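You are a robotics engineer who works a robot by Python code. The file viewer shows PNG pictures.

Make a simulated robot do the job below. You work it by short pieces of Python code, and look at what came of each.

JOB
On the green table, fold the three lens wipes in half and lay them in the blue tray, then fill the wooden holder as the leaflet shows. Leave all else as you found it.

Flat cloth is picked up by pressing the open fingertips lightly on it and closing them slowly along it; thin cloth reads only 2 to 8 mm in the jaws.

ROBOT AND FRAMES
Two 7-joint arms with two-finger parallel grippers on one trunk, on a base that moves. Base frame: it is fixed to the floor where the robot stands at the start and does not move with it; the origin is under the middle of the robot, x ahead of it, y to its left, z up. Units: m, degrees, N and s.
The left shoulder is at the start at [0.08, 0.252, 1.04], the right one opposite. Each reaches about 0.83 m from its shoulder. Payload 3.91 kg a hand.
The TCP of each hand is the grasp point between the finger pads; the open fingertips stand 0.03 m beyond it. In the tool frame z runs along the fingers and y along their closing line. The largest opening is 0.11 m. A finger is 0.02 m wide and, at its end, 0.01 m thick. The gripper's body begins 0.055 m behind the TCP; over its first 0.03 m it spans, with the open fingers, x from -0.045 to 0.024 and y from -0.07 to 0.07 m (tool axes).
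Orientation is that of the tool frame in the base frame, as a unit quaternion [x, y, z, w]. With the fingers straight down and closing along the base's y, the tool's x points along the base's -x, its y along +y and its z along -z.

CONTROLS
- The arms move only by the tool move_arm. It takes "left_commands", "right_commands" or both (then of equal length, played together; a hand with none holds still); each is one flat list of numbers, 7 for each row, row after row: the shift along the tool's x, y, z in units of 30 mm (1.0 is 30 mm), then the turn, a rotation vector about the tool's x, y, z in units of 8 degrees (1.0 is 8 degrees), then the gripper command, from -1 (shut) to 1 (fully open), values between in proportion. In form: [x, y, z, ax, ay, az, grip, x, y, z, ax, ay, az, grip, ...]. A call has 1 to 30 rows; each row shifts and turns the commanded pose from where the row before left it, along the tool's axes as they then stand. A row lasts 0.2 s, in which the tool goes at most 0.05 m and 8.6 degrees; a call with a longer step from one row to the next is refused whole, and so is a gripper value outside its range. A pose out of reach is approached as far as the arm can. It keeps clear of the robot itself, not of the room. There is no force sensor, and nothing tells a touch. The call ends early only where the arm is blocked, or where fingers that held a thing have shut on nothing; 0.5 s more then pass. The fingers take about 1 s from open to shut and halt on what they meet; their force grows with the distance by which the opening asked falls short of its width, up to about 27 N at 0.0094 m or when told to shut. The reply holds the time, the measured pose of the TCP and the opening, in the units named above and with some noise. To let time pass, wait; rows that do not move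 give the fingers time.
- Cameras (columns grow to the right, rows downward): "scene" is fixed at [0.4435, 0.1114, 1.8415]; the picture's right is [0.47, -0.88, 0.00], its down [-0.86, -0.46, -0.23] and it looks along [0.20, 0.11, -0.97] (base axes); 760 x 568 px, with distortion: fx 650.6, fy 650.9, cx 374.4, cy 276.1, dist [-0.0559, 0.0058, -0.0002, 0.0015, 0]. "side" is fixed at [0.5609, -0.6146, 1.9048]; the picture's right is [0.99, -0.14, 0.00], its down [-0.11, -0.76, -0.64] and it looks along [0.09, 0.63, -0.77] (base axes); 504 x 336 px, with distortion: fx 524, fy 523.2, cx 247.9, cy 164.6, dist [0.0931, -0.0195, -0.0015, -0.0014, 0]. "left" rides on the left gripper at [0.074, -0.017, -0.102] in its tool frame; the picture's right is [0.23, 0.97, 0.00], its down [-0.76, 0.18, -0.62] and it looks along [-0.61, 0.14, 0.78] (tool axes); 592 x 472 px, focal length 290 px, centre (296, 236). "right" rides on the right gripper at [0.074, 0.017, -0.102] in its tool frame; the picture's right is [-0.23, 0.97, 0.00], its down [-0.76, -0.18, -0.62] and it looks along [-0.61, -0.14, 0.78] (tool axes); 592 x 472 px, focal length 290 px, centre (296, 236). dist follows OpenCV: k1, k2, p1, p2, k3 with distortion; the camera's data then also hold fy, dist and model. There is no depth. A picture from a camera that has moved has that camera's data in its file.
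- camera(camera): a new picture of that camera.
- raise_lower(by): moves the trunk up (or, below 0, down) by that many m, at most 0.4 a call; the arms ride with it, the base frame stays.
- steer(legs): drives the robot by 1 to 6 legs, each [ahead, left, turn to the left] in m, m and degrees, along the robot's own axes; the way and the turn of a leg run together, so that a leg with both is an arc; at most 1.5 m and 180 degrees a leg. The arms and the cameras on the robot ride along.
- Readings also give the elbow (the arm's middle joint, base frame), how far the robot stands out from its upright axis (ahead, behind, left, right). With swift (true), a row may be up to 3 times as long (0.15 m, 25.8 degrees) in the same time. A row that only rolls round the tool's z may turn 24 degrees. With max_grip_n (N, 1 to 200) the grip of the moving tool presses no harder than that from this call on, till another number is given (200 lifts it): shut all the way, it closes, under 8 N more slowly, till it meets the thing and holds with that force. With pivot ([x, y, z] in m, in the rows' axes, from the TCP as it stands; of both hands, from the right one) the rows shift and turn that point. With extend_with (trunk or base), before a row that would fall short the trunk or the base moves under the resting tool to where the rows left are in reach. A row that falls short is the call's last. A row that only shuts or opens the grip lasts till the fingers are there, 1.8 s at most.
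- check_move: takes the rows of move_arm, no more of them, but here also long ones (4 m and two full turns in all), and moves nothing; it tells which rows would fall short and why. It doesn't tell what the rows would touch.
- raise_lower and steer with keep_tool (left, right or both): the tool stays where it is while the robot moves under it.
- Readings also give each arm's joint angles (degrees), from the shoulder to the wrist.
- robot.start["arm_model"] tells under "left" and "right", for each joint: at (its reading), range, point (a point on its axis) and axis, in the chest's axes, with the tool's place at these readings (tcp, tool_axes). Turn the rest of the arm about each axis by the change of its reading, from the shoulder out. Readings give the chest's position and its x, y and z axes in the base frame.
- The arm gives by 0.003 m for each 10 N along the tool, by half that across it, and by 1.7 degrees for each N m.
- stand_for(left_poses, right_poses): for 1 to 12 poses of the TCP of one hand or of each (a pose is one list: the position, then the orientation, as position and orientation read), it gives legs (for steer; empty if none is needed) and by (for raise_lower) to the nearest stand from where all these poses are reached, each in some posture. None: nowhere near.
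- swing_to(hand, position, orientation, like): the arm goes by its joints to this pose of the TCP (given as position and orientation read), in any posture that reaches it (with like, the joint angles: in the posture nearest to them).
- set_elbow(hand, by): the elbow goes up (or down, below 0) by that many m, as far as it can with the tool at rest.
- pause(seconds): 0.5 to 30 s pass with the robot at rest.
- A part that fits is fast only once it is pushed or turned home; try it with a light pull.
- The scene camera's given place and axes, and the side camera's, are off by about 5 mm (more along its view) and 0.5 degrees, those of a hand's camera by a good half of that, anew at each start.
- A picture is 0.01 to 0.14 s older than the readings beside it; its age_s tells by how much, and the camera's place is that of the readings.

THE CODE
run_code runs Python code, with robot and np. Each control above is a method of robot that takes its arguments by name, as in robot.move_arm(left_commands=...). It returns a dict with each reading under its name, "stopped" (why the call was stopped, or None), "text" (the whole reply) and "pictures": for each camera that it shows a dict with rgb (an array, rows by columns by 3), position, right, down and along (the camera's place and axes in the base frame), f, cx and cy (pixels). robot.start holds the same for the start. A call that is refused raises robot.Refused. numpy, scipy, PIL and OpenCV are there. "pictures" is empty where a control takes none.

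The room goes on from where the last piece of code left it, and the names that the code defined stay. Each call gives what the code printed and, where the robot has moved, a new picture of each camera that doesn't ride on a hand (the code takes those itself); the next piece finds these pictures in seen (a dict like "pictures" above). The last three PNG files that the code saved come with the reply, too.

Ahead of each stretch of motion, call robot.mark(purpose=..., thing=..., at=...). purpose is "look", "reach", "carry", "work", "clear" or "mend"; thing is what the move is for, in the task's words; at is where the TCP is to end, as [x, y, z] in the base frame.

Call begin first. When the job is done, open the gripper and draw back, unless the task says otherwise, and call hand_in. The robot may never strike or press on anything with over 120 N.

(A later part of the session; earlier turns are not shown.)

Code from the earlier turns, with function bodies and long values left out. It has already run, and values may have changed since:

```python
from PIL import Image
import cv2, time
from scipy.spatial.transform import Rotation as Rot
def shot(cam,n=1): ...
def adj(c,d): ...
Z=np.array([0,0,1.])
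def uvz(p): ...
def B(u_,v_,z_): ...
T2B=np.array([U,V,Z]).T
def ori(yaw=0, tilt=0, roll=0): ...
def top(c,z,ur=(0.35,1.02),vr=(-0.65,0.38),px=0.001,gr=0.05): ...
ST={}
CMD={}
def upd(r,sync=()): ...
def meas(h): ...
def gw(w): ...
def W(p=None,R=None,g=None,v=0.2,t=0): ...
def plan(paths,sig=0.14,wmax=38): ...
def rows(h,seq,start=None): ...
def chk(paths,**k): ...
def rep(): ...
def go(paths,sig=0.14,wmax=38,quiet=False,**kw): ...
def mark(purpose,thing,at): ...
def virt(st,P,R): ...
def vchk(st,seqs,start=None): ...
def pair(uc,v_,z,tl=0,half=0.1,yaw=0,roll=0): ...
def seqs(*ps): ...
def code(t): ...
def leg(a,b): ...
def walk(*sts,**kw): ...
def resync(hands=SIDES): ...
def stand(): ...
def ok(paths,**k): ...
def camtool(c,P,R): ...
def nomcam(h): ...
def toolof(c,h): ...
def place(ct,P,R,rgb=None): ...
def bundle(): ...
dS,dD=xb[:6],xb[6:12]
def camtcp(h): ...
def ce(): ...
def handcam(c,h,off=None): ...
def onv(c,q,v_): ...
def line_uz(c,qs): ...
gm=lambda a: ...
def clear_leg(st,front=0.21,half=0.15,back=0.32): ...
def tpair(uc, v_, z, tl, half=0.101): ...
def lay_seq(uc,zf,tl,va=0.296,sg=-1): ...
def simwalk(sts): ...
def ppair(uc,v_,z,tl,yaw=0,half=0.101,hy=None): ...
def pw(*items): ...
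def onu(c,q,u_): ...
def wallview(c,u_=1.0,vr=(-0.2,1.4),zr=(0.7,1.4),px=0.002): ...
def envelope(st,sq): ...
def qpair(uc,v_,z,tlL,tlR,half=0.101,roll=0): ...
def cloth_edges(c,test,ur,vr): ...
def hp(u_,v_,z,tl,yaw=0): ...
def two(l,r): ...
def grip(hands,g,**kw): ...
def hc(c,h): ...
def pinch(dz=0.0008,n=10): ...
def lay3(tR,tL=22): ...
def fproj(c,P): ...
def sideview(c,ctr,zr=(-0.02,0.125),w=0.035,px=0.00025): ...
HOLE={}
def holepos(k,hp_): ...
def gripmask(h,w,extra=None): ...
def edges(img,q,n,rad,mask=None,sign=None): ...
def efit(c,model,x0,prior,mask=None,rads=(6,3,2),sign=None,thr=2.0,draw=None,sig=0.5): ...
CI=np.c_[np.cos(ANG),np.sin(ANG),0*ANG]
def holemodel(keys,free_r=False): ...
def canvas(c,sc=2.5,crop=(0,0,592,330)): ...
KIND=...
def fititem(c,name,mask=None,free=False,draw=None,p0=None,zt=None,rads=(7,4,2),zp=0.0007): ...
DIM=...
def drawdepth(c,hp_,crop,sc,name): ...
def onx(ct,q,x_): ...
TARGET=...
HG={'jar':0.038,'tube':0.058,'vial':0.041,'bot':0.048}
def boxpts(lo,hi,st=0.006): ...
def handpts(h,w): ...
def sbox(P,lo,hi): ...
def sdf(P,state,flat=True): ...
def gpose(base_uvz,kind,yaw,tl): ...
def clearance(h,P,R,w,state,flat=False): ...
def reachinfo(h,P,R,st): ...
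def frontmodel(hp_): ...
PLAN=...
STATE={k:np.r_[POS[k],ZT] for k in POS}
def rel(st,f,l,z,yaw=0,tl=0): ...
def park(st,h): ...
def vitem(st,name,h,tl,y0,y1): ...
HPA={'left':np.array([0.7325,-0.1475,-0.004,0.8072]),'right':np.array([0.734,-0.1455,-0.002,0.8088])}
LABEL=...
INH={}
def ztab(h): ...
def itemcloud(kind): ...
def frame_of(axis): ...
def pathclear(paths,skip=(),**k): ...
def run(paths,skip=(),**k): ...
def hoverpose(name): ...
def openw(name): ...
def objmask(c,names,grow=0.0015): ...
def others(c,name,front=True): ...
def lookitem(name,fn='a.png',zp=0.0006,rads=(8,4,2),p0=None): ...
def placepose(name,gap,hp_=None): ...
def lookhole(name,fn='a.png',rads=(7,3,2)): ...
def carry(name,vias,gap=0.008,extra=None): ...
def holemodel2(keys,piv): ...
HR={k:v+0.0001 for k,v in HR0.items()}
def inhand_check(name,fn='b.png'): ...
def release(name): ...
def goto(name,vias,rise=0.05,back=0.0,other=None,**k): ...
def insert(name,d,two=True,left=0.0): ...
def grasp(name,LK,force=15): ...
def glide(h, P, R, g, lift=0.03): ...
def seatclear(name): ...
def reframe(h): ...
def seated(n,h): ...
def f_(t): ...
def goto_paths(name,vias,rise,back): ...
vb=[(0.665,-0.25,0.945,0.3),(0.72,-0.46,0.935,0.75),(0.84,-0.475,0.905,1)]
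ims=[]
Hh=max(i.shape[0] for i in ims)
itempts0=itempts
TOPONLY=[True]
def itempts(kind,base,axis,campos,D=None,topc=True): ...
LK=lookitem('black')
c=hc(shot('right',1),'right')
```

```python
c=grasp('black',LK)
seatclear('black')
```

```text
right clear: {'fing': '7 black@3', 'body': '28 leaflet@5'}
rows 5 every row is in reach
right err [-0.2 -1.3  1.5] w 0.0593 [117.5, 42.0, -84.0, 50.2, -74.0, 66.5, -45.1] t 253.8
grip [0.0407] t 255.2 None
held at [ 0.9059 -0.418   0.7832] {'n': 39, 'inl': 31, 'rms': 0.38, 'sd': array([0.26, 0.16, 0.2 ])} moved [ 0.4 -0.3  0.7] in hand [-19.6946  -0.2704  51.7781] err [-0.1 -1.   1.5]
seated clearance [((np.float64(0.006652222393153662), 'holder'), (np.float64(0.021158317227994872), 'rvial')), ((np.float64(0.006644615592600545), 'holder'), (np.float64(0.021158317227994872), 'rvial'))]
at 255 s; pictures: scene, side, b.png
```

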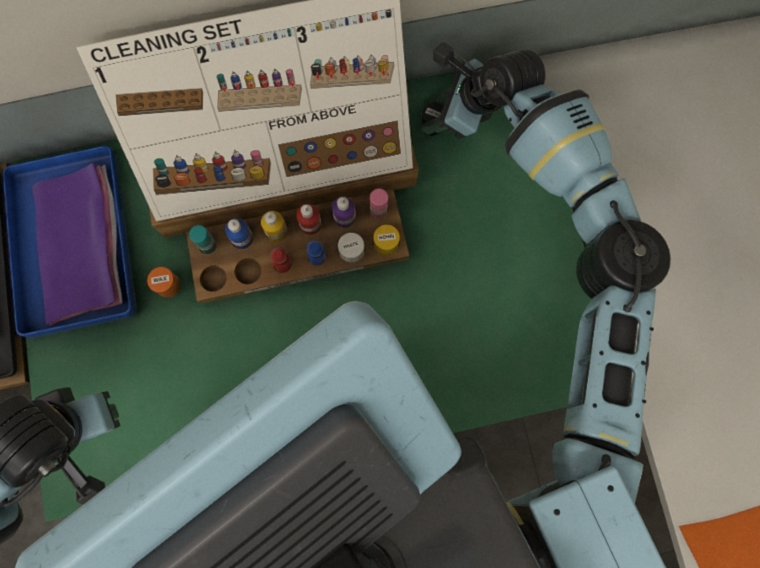

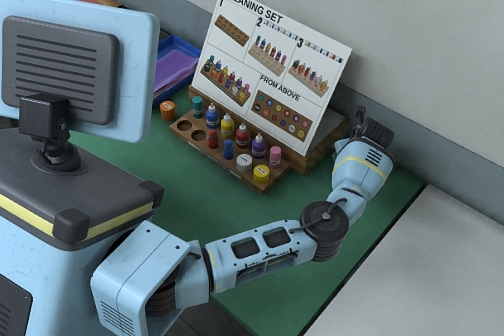

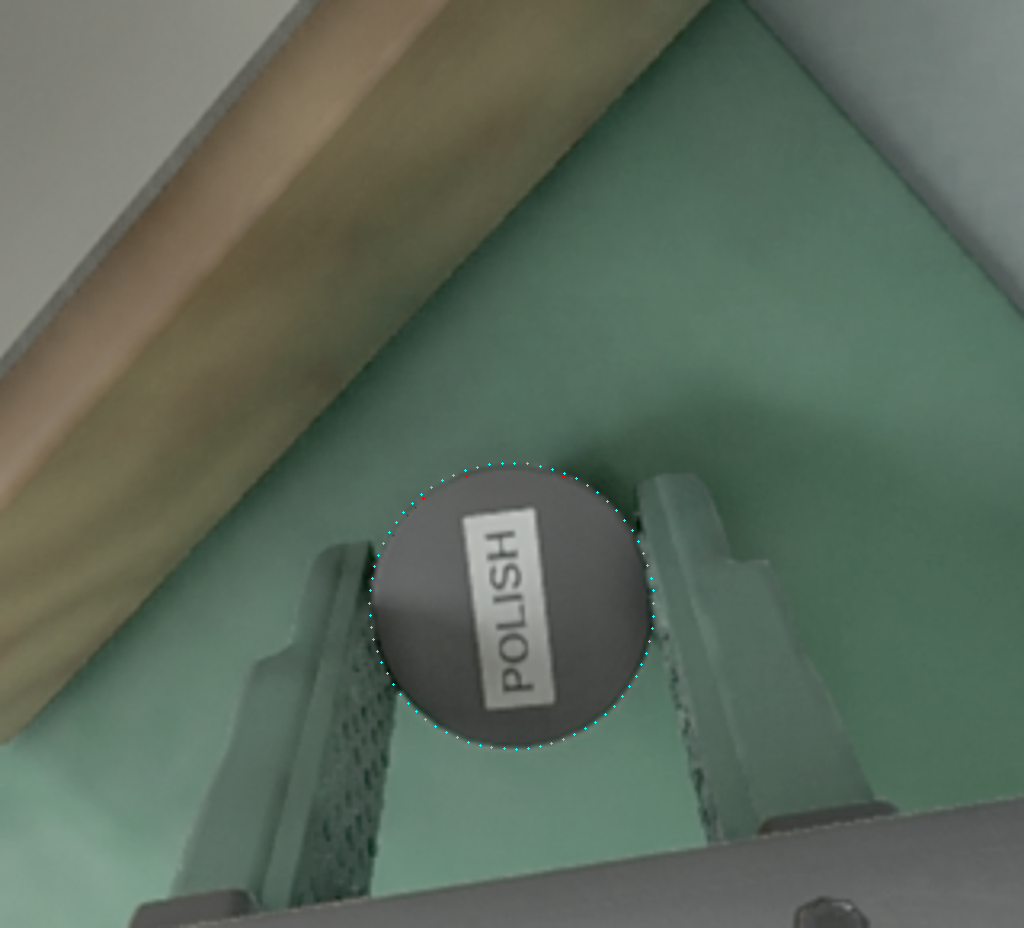

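```python
LH=carry('black',[(0.897,-0.426,0.808,0,0.10),(0.78,-0.45,0.85,0.2,0.22),(0.66,-0.35,0.858,0.5,0.24),(0.635,-0.12,0.85,0.9,0.24),(0.69,-0.005,0.836,1,0.18)])
```

```text
right clear: {'fing': '19 teal@20', 'body': '28 leaflet@1', 'item': '22 teal@20'}
rows 20 every row is in reach
right err [-1.3 -2.   1.4] w 0.0407 [124.7, 5.7, -92.1, 85.5, -114.6, 72.0, 60.4] t 259.7
holder [ 0.735  -0.1438 -0.0031  0.8076] {'n': 10, 'inl': 8, 'rms': 0.26, 'sd': array([0.86, 0.71, 3.97, 0.99])}
item shift mm [-0.01 -0.06 -0.37] tilt deg [-0.35 -0.12] {'n': 45, 'inl': 45, 'rms': 0.3, 'sd': array([0.12, 0.16, 0.34, 7.96, 4.  ])}
hole - bottom mm [ 0.46  2.32 -8.93]
at 260 s; pictures: scene, side, a.png
```

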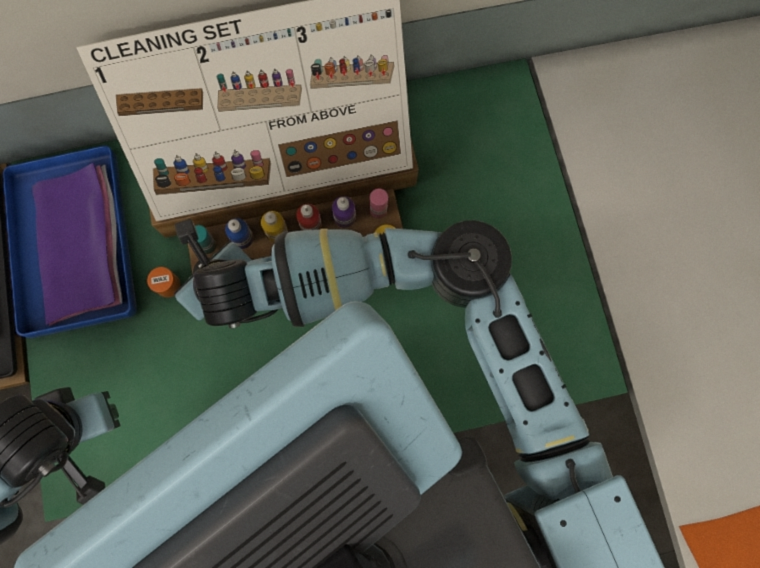

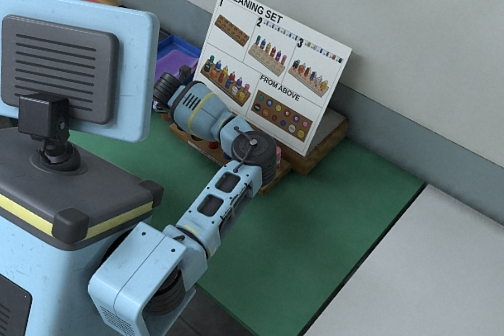

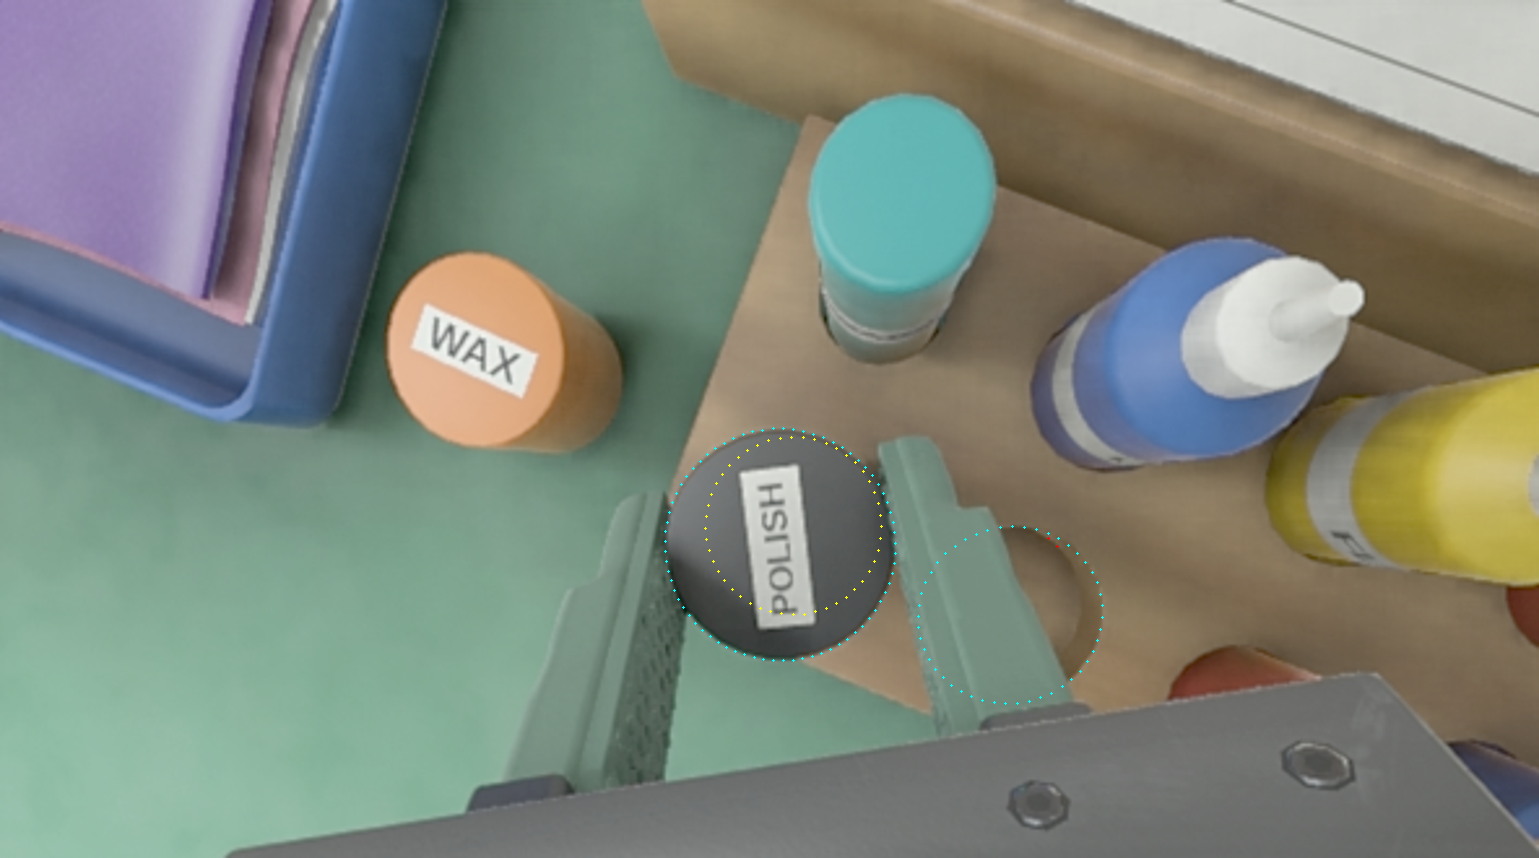

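```python
import os
print(os.listdir('.')); print(HOLE)
th=[]
for n in ['LA','RA','LP','RP','L10','R10','L9','R9']:
    im=cv2.resize(globals()[n]['rgb'],(444,354)); cv2.putText(im,n,(5,20),0,0.7,(255,255,0),2); th.append(im)
Image.fromarray(np.vstack([np.hstack(th[:4]),np.hstack(th[4:])])).save('a.png')
```

```text
['LP.png', 'now.json', 'L10.png', '.link', 'R8.png', 'L5.png', '.new', 'a.png', 'RP.png', '.mark', 'c.png', '.shown', 'printed.txt', 'pics', 'b.png']
{'B1': array([0.029, 0.145]), 'F1': array([-0.029,  0.145]), 'B2': array([0.029, 0.087]), 'F2': array([-0.029,  0.087]), 'B3': array([0.029, 0.029]), 'F3': array([-0.029,  0.029]), 'B4': array([ 0.029, -0.029]), 'F4': array([-0.029, -0.029]), 'B5': array([ 0.029, -0.087]), 'F5': array([-0.029, -0.087]), 'B6': array([ 0.029, -0.145]), 'F6': array([-0.029, -0.145])}
at 260 s; pictures: a.png
```

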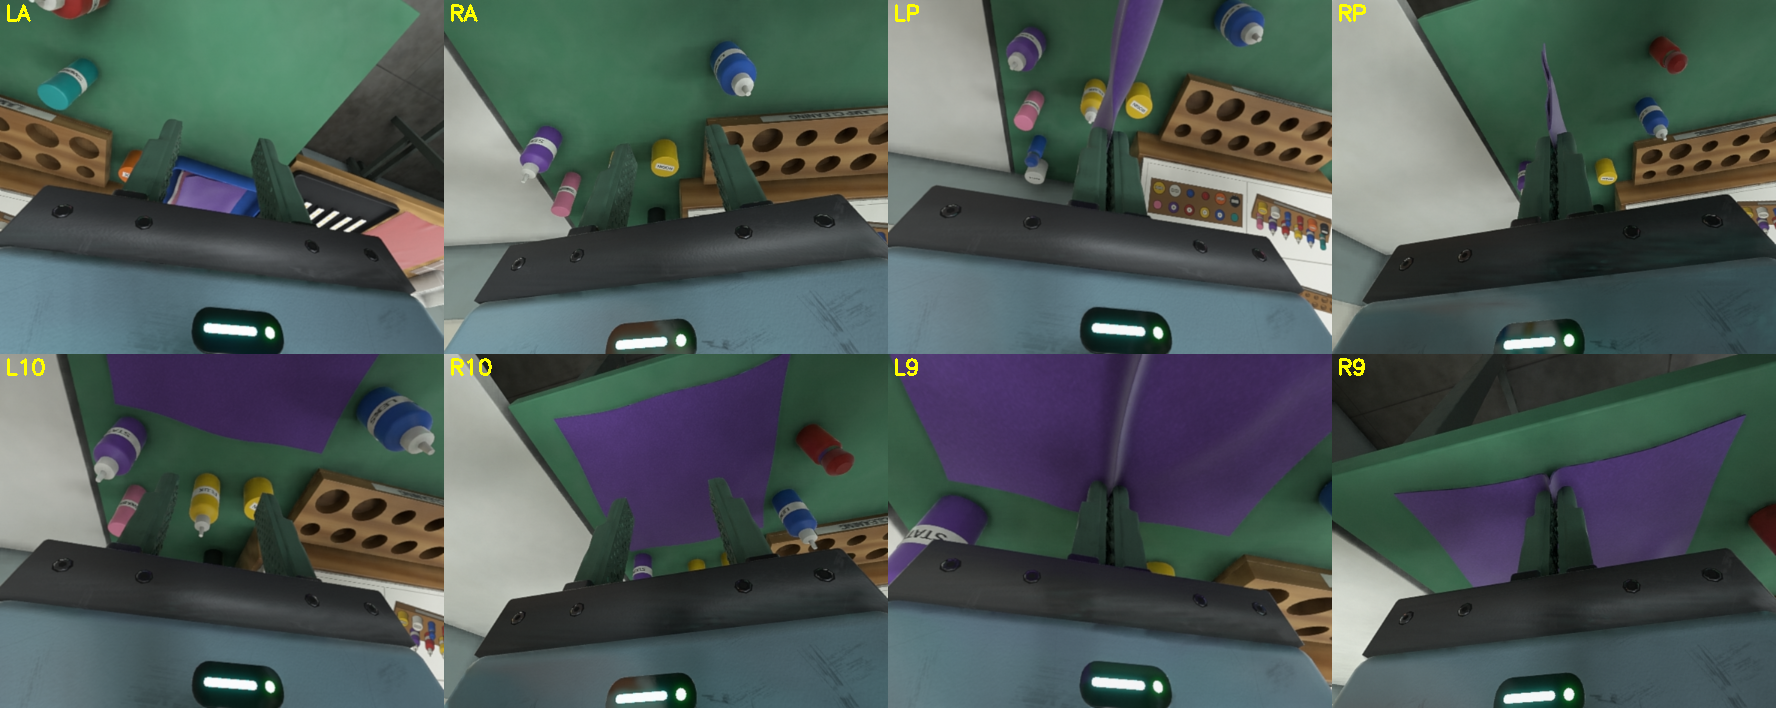

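```python
def outline(hp_,hw,hl,which='FBLR',step=0.003):
    a=hp_[2]; Rm=np.array([[np.cos(a),-np.sin(a)],[np.sin(a),np.cos(a)]]); P=[];T=[]
    sv=np.arange(-0.172,0.1721,step); su=np.arange(-0.056,0.0561,step*0.66)
    for w_ in which:
        if w_ in 'FB': q=np.c_[np.full_like(sv,hw if w_=='B' else -hw),sv]; t=[0,1]
        else: q=np.c_[su,np.full_like(su,hl if w_=='L' else -hl)]; t=[1,0]
        P.append(np.c_[q@Rm.T+hp_[:2],np.full(len(q),hp_[3])]); T.append(np.tile(np.r_[Rm@t,0],(len(q),1)))
    return np.vstack(P)@T2B.T,np.vstack(T)@T2B.T
th=[]
for n,h,wd,wh in [('LA','left',0.08,'FL'),('LP','left',0.003,'FR'),('L10','left',0.08,'FR'),('RP','right',0.003,'FR')]:
    c=hc(globals()[n],h); cv_=canvas(c,1.5,(0,0,592,330)); gmk=gripmask(h,wd)
    x_,info=efit(c,holemodel(list(HOLE)),HPA[h],[0.004,0.004,0.01,0.002],gmk,rads=(7,3,2),draw=cv_)
    y_,inf=efit(c,lambda y:outline(x_,y[0],y[1],wh),[0.061,0.177],[0.002,0.002],gmk,rads=(3,2,1.5),draw=cv_)
    print(n,x_,info,'outline',y_*1000,inf); th.append(cv_[0])
Image.fromarray(np.vstack([np.hstack(th[:2]),np.hstack(th[2:])])).save('a.png')
```

```text
LA [ 0.7322 -0.1469 -0.0086  0.8071] {'n': 175, 'inl': 175, 'rms': 0.26, 'sd': array([1.1 , 0.66, 3.72, 0.89])} outline [ 60.6325 177.    ] {'n': 26, 'inl': 26, 'rms': 0.09, 'sd': array([0.31, 2.  ])}
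LP [ 0.7339 -0.1469 -0.0021  0.8051] {'n': 529, 'inl': 529, 'rms': 0.37, 'sd': array([0.3 , 0.42, 1.52, 0.51])} outline [ 60.3718 177.5151] {'n': 126, 'inl': 123, 'rms': 0.24, 'sd': array([0.21, 0.19])}
L10 [ 0.7336 -0.1468 -0.0027  0.8055] {'n': 351, 'inl': 350, 'rms': 0.35, 'sd': array([0.38, 0.54, 1.84, 0.48])} outline [ 60.5396 177.3179] {'n': 77, 'inl': 77, 'rms': 0.17, 'sd': array([0.17, 0.24])}
RP [ 0.7357 -0.1458  0.0023  0.8072] {'n': 458, 'inl': 458, 'rms': 0.29, 'sd': array([0.7 , 0.47, 2.25, 0.6 ])} outline [ 61.2726 177.1682] {'n': 109, 'inl': 95, 'rms': 0.17, 'sd': array([0.41, 0.24])}
at 260 s; pictures: a.png
```

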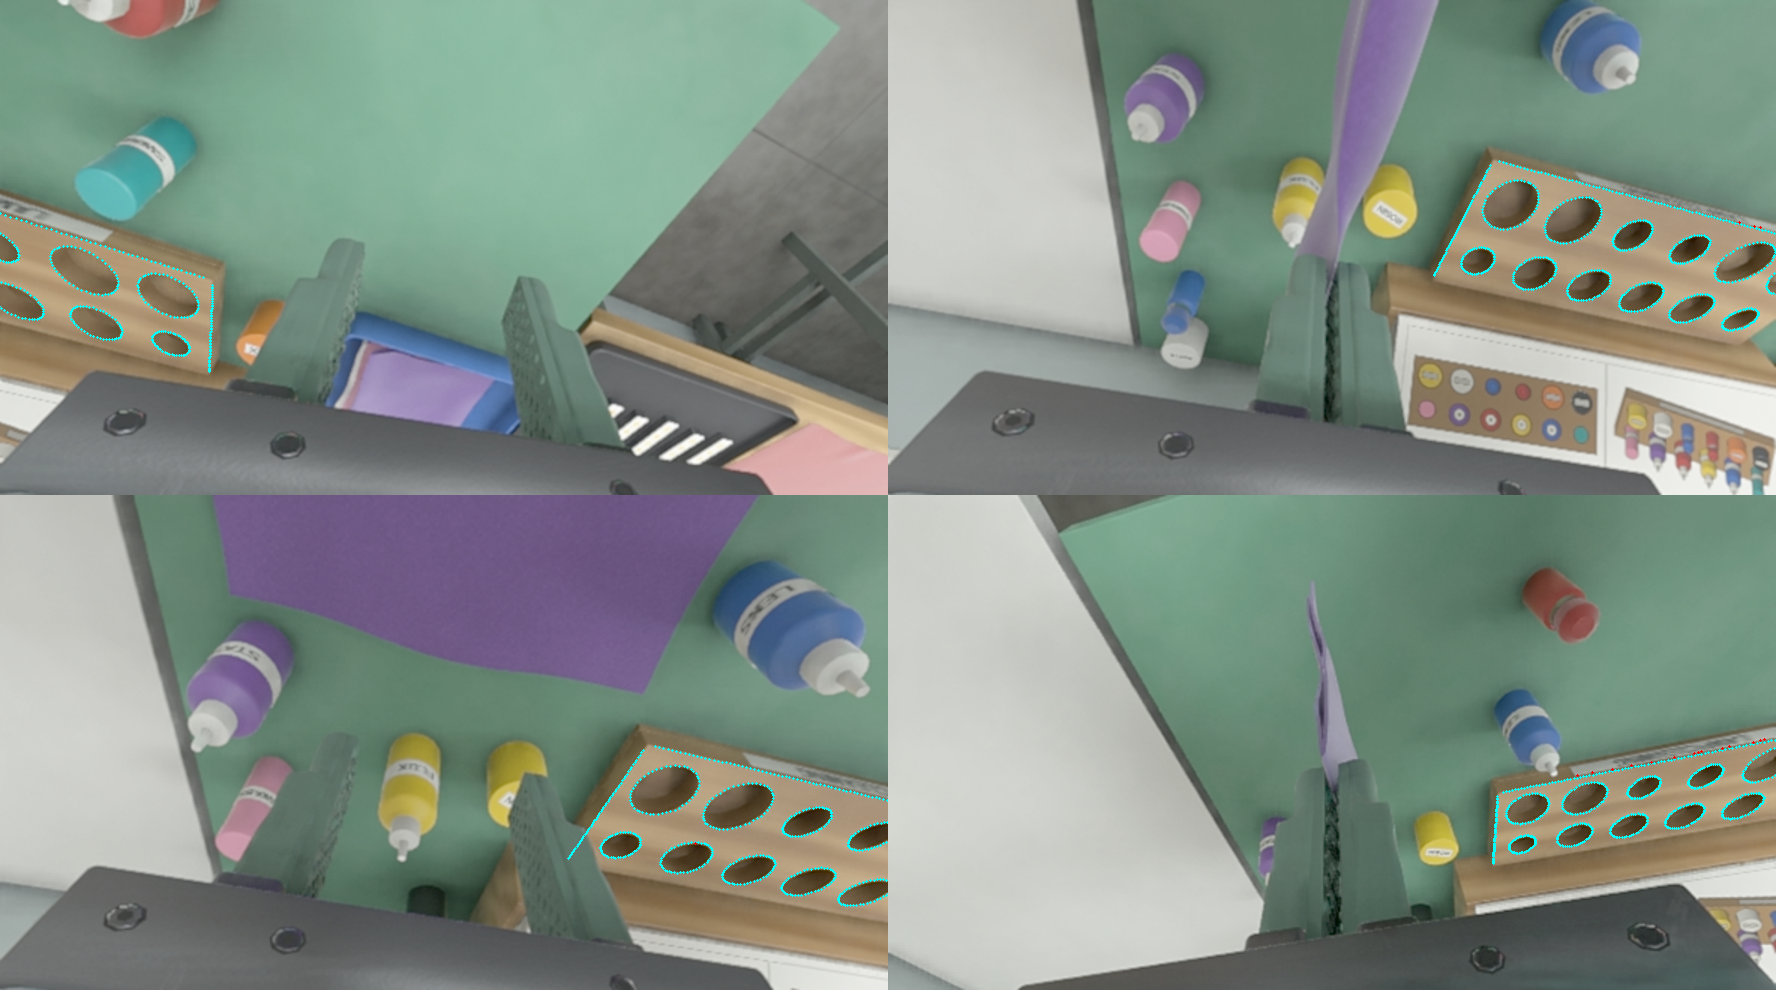

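```python
def lookhole2(name,keys,which,fn='a.png'):
    h=PLAN[name][0]; k=KIND[name]; c0=shot(h,6); c=hc(c0,h); P,R=toolof(c0,h); bs,ax=INH[name]
    b=P+R.apply(bs); a=R.apply(ax); cv_=canvas(c,2.6,(0,0,592,330)); gmask=gripmask(h,ST[h+'_width'])
    om=objmask(c,[(B(*q),Z,KIND[n]) for n,q in STATE.items() if n!=name],0.003)
    def mod(x):
        A=outline(x,0.0608,0.1772,which,0.002); Bm=holemodel(keys)(x); return np.vstack([A[0],Bm[0]]),np.vstack([A[1],Bm[1]])
    hp_,info=efit(c,mod,HPA[h],[0.003,0.003,0.004,0.001],gmask|om|objmask(c,[(b,a,k)],0.002),rads=(5,3,2),draw=cv_)
    cp=np.array(c['position']); ey=R.apply([0,1,0]); ex=np.cross(ey,a)
    def m(x):
        g=b+a*HG[k]+ex*x[0]+ey*x[1]+a*x[2]; aa=Rot.from_rotvec(ey*x[3]+ex*x[4]).apply(a); return itempts(k,g-aa*HG[k],aa,cp)
    x_,inf=efit(c,m,np.zeros(5),[0.0005,0.0004,0.0004,0.008,0.004],gmask|(others(c,name) if not TOPONLY[0] else False),rads=(3,2,1.5),draw=cv_)
    aa=Rot.from_rotvec(ey*x_[3]+ex*x_[4]).apply(a); b2=b+a*HG[k]+ex*x_[0]+ey*x_[1]+a*x_[2]-aa*HG[k]
    hole=holepos(TARGET[name],hp_); d=hole-uvz(b2)
    print('holder',hp_,info); print('item shift mm',((b2-b)@T2B*1000).round(2),'tilt deg',np.degrees(uvz(aa)[:2]).round(2),inf); print('hole - bottom mm',(d*1000).round(2),'cam',uvz(cp))
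    for p in fproj(c,(hole+CI*HR[k])@T2B.T): cv2.circle(cv_[0],tuple(int(a_) for a_ in (p+0.5)*2.6),1,(255,255,0),-1)
    Image.fromarray(cv_[0]).save(fn); return d,hp_,uvz(b2),aa
for i in range(2): LH=lookhole2('black',['F2'],'FBL')
```

```text
holder [ 0.7354 -0.1433 -0.0029  0.806 ] {'n': 104, 'inl': 96, 'rms': 0.18, 'sd': array([0.26, 0.14, 2.12, 0.42])}
item shift mm [-0.01 -0.06 -0.37] tilt deg [-0.35 -0.12] {'n': 45, 'inl': 45, 'rms': 0.3, 'sd': array([0.12, 0.16, 0.34, 7.96, 4.  ])}
hole - bottom mm [  0.86   2.87 -10.53] cam [ 0.7194 -0.0111  0.9972]
holder [ 0.7354 -0.1433 -0.0029  0.806 ] {'n': 104, 'inl': 96, 'rms': 0.17, 'sd': array([0.26, 0.13, 2.11, 0.41])}
item shift mm [-0.01 -0.07 -0.37] tilt deg [-0.35 -0.12] {'n': 45, 'inl': 45, 'rms': 0.3, 'sd': array([0.12, 0.16, 0.34, 7.96, 4.  ])}
hole - bottom mm [  0.86   2.87 -10.55] cam [ 0.7194 -0.0111  0.9972]
at 260 s; pictures: a.png
```

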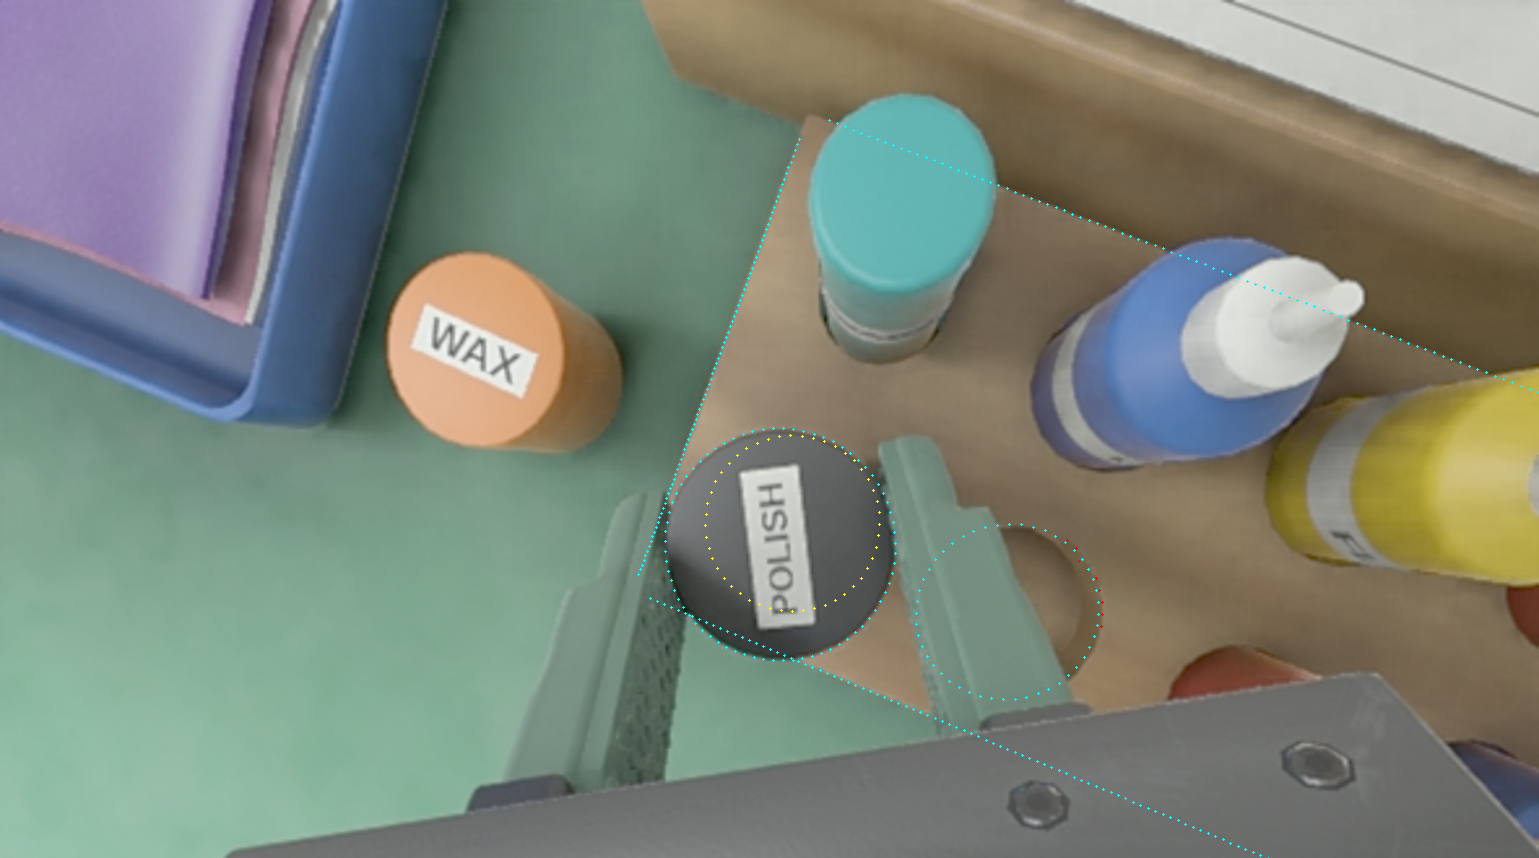

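```python
insert('black',np.array([0.00075,0.00265,-0.0095]),left=0.001)
```

```text
lag mm [ 0.   0.1 -0.3]
lag mm [-0.5  0.6 -0.3]
bottom at [0.7063 0.002  0.7913] t 262.2
at 262 s; pictures: scene, side, b.png
```

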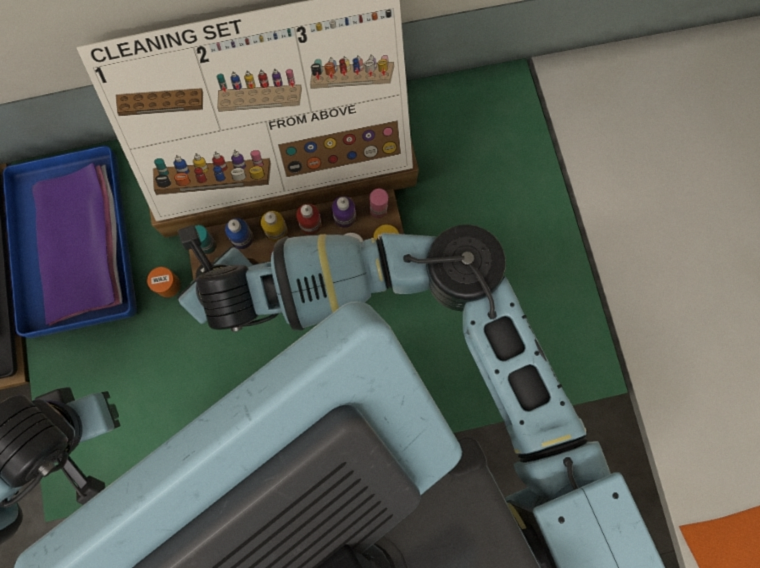

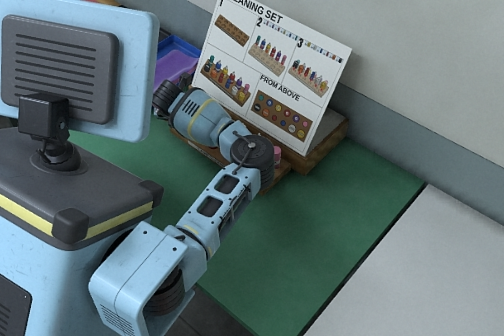

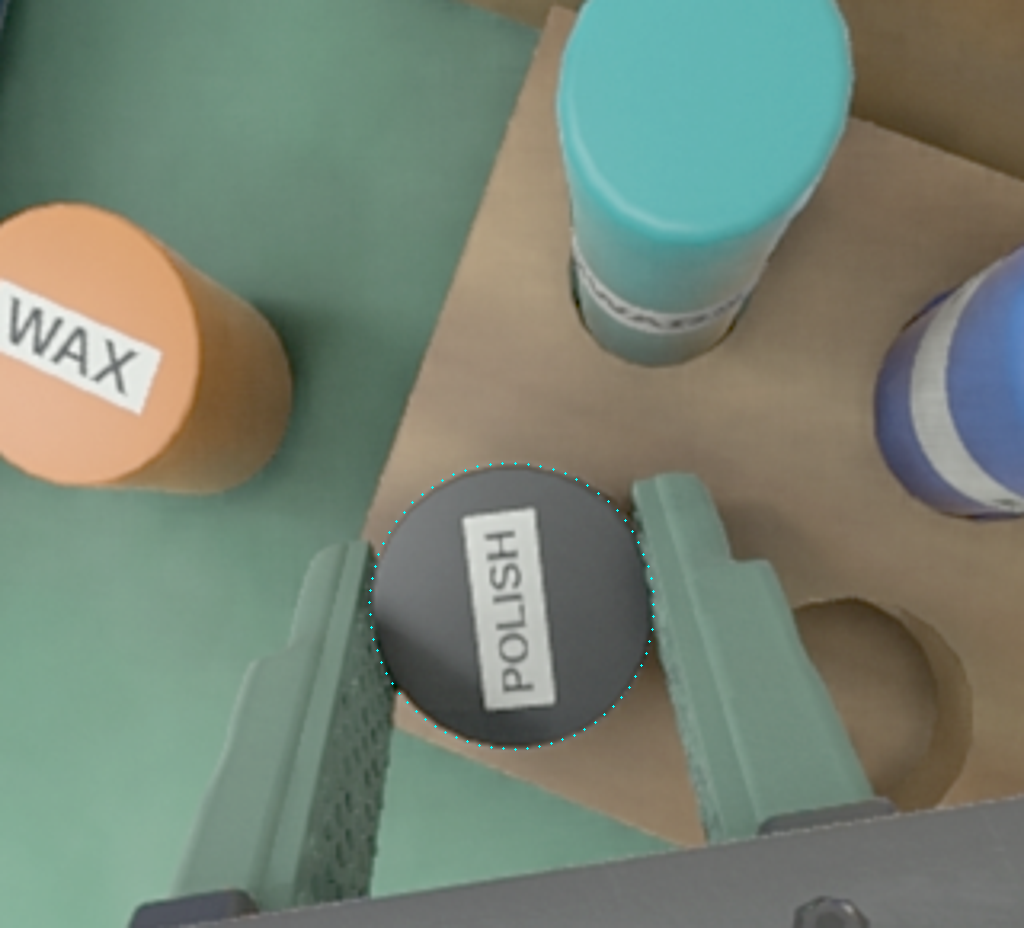

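```python
release('black'); TOPONLY[0]=False
P0,R0_=CMD['right']; Pp=B(0.54,-0.42,0.98); Rp=ori(-110,-12)
mark('clear',LABEL['black'],Pp)
run({'right':[W(P0+Z*0.055+B(-0.017,-0.011,0),v=0.12),W(B(0.62,-0.12,0.945),R0_*Rot.from_rotvec((R0_.inv()*Rp).as_rotvec()*0.25),0.3,v=0.22),W(Pp,Rp,1.0,v=0.24)]})
reframe('left')
print(uvz(hoverpose('orange')[0]), uvz(CMD['left'][0]))
LK=goto('orange',[(0.68,0.088,0.915,0.9)],rise=0)
```

```text
grip [0.0479] t 262.7 None
right clear: {'fing': '1 black@1', 'body': '23 rvial@1'}
Traceback (most recent call last):
  File "code114", line 5, in <module>
    run({'right':[W(P0+Z*0.055+B(-0.017,-0.011,0),v=0.12),W(B(0.62,-0.12,0.945),R0_*Rot.from_rotvec((R0_.inv()*Rp).as_rotvec()*0.25),0.3,v=0.22),W(Pp,Rp,1.0,v=0.24)]})
    ~~~^^^^^^^^^^^^^^^^^^^^^^^^^^^^^^^^^^^^^^^^^^^^^^^^^^^^^^^^^^^^^^^^^^^^^^^^^^^^^^^^^^^^^^^^^^^^^^^^^^^^^^^^^^^^^^^^^^^^^^^^^^^^^^^^^^^^^^^^^^^^^^^^^^^^^^^^^^^^^^^^
  File "code62", line 33, in run
    if not pathclear(paths,skip,**k): raise RuntimeError('clearance')
                                      ^^^^^^^^^^^^^^^^^^^^^^^^^^^^^^^
RuntimeError: clearance
at 263 s; pictures: scene, side
```

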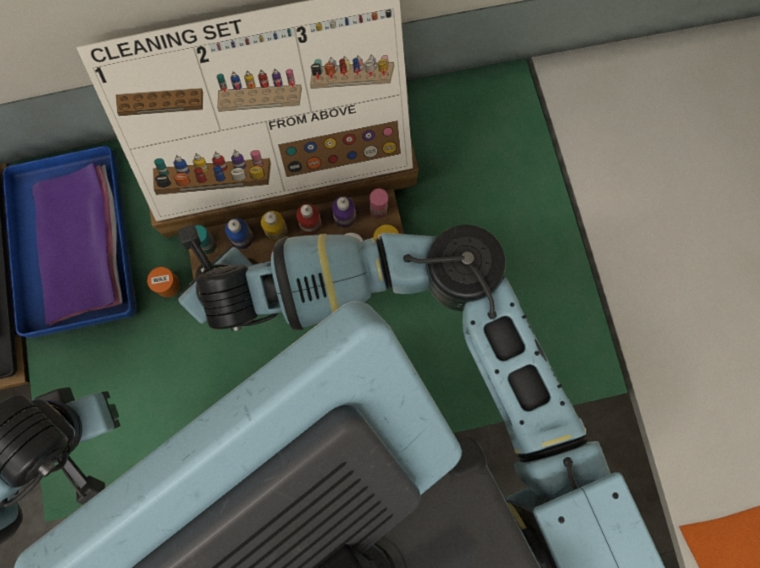

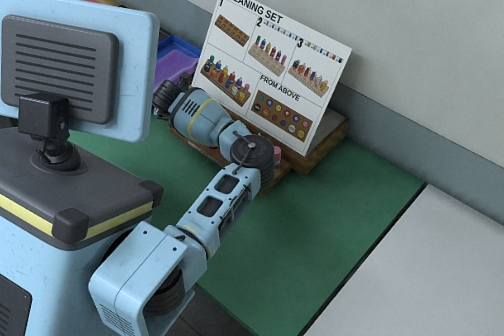

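```python
P0,R0_=CMD['right']; STATE['black']=uvz(P0+R0_.apply(INH['black'][0]))
mark('clear',LABEL['black'],Pp)
run({'right':[W(P0+Z*0.055+B(-0.017,-0.011,0),v=0.12),W(B(0.62,-0.12,0.945),R0_*Rot.from_rotvec((R0_.inv()*Rp).as_rotvec()*0.25),0.3,v=0.22),W(Pp,Rp,1.0,v=0.24)]})
reframe('left')
print(uvz(hoverpose('orange')[0]), uvz(CMD['left'][0]))
LK=goto('orange',[(0.68,0.088,0.915,0.9)],rise=0)
```

```text
right clear: {'fing': '2 black@2', 'body': '23 rvial@1'}
rows 15 every row is in reach
right err [-1.3 -2.1  1.4] w 0.1098 [135.1, 79.2, -74.6, 134.6, -68.8, 95.1, -1.9] t 266.1
[0.7119 0.0803 0.8734] [0.5016 0.1556 0.98  ]
left clear: {'fing': '17 orange@9', 'body': '71 teal@9'}
rows 9 every row is in reach
left err [ 0.2 -0.7 -0.1] w 0.0597 [132.0, 32.8, -99.7, 87.5, -88.7, 74.9, -149.3] t 268.3
orange at [0.7167 0.0776 0.7829] {'n': 105, 'inl': 105, 'rms': 0.21, 'sd': array([0.23, 0.09, 0.35])} in tool y -1.0
at 268 s; pictures: scene, side, a.png
```

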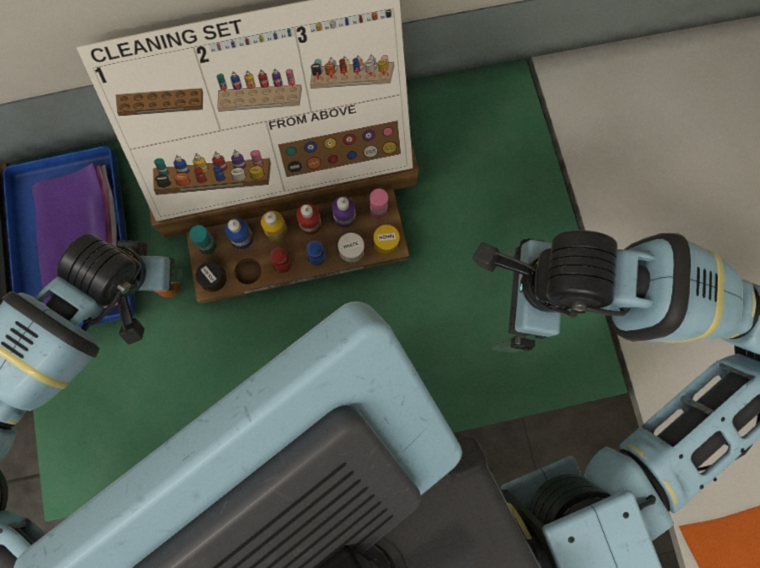

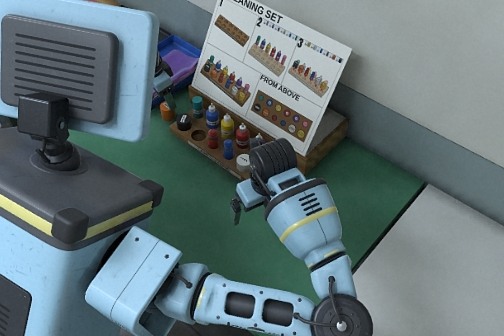

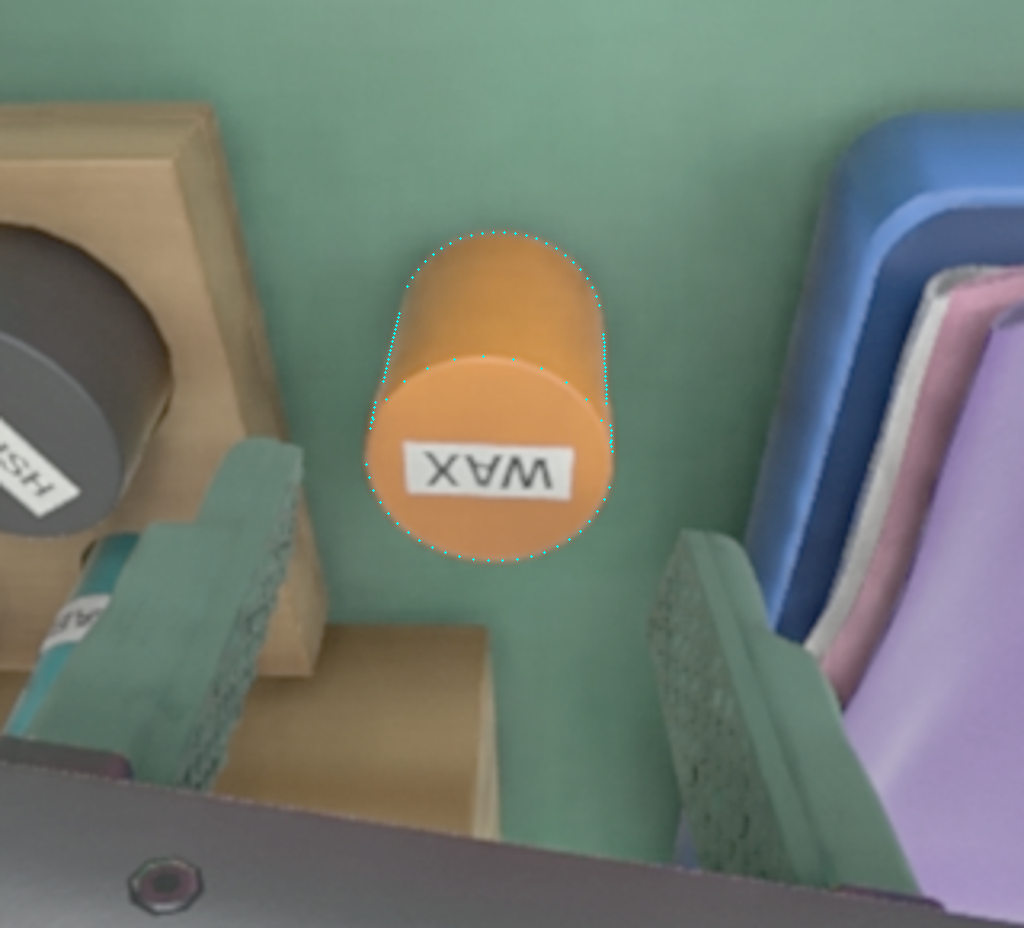

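```python
c=grasp('orange',LK)
for y1 in (-42,-46,-50):
    PLAN['orange']=('left',12,-15,y1); print(y1,vitem(stand(),'orange',*PLAN['orange'])); seatclear('orange')
```

```text
left clear: {'fing': '7 holder@5', 'body': '39 teal@5'}
rows 5 every row is in reach
left err [0.7 0.  0.5] w 0.0597 [128.8, 32.6, -100.7, 87.4, -91.4, 71.9, -148.6] t 269.7
grip [0.0407] t 271.1 None
held at [0.7172 0.0782 0.7829] {'n': 67, 'inl': 67, 'rms': 0.27, 'sd': array([0.17, 0.12, 0.19])} moved [0.5 0.6 0. ] in hand [ 7.9805 -0.138  55.5193] err [0.6 0.1 0.5]
-42 ok
seated clearance [((np.float64(0.007027853090331049), 'holder'), (np.float64(0.02201432151707261), 'bbot')), ((np.float64(0.006968819420869127), 'black'), (np.float64(0.02201432151707261), 'bbot'))]
-46 ok
seated clearance [((np.float64(0.007027853090331049), 'holder'), (np.float64(0.02077754169256614), 'bbot')), ((np.float64(0.007027710698158551), 'holder'), (np.float64(0.02077754169256614), 'bbot'))]
-50  row 6, 7 (row 6: joint 7 at its end (1 is at the shoulder); short by 0.007 m and 1.0 degrees; another posture
seated clearance [((np.float64(0.007027853090331049), 'holder'), (np.float64(0.019680786870682265), 'bbot')), ((np.float64(0.007027710698158551), 'holder'), (np.float64(0.019680786870682265), 'bbot'))]
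at 271 s; pictures: scene, side, b.png
```

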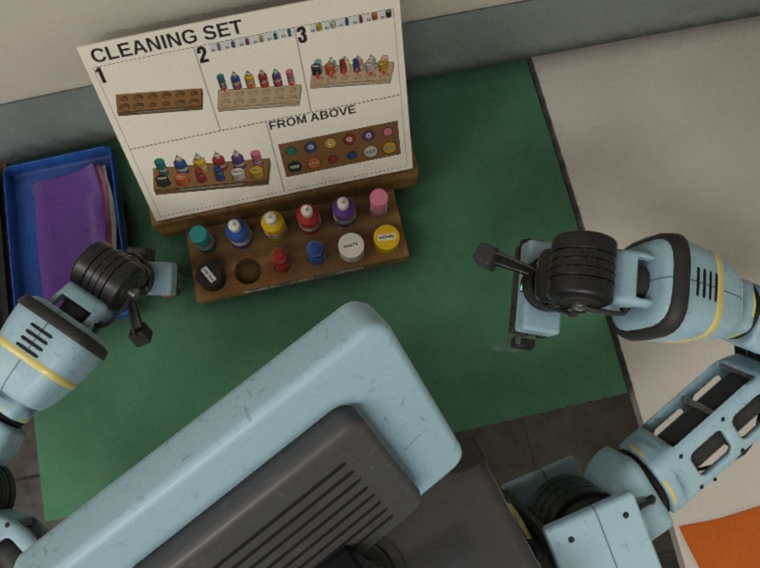

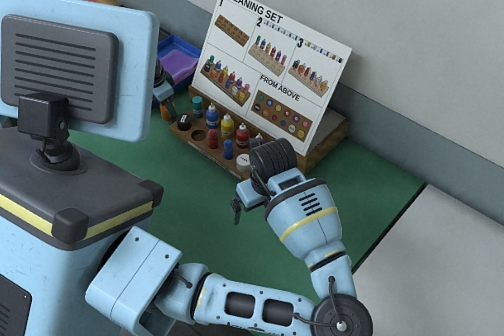

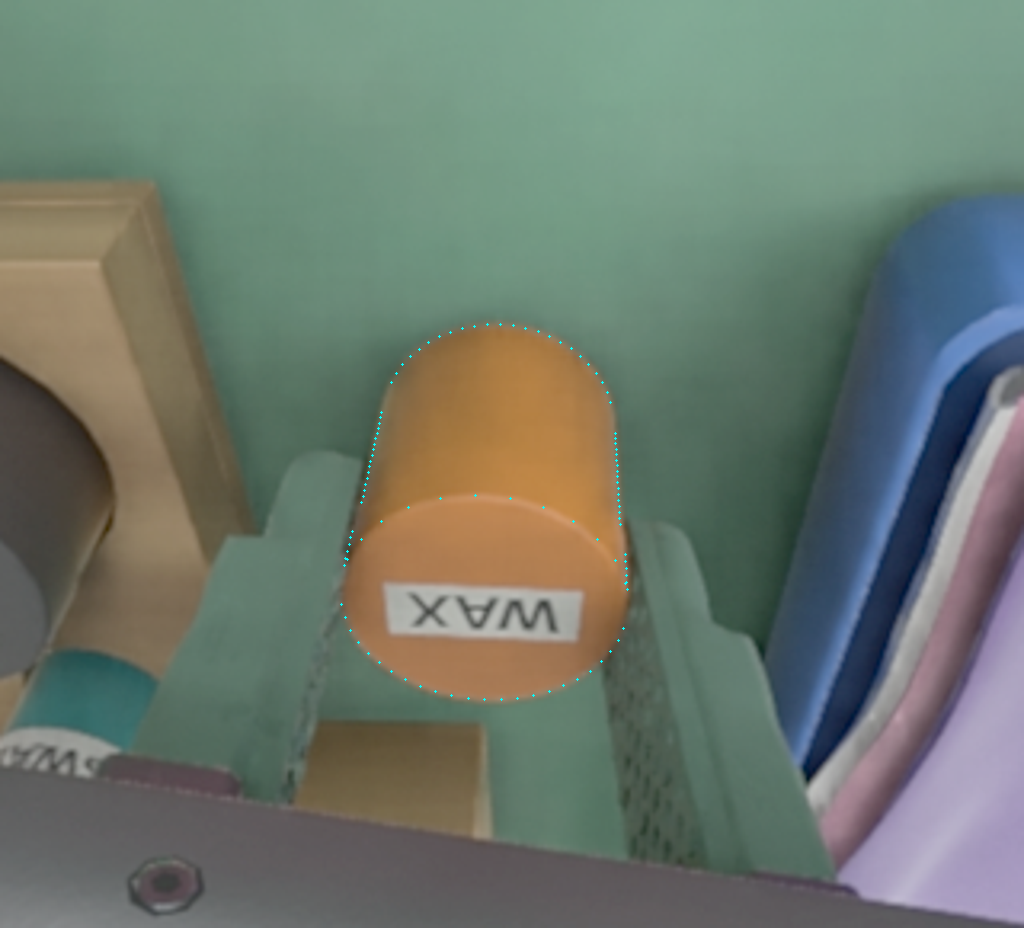

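```python
PLAN['orange']=('left',12,-15,-41)
LH=carry('orange',[(0.714,0.078,0.83,0.05,0.10),(0.697,0.03,0.856,0.45,0.17),(0.698,-0.058,0.853,1,0.17)])
```

```text
left clear: {'fing': '12 black@11', 'body': '41 teal@1', 'item': '11 black@5'}
rows 11 every row is in reach
left err [0.3 0.2 0.7] w 0.0407 [129.3, 18.0, -96.0, 84.5, -87.3, 74.9, -163.5] t 273.7
holder [ 0.7335 -0.1479 -0.0051  0.8071] {'n': 20, 'inl': 20, 'rms': 0.2, 'sd': array([0.55, 0.35, 3.97, 0.95])}
item shift mm [-0.24  0.11  0.27] tilt deg [ 0.06 -0.05] {'n': 66, 'inl': 66, 'rms': 0.2, 'sd': array([0.22, 0.14, 0.28, 4.63, 3.52])}
hole - bottom mm [ 0.17 -0.8  -9.13]
at 274 s; pictures: scene, side, a.png
```

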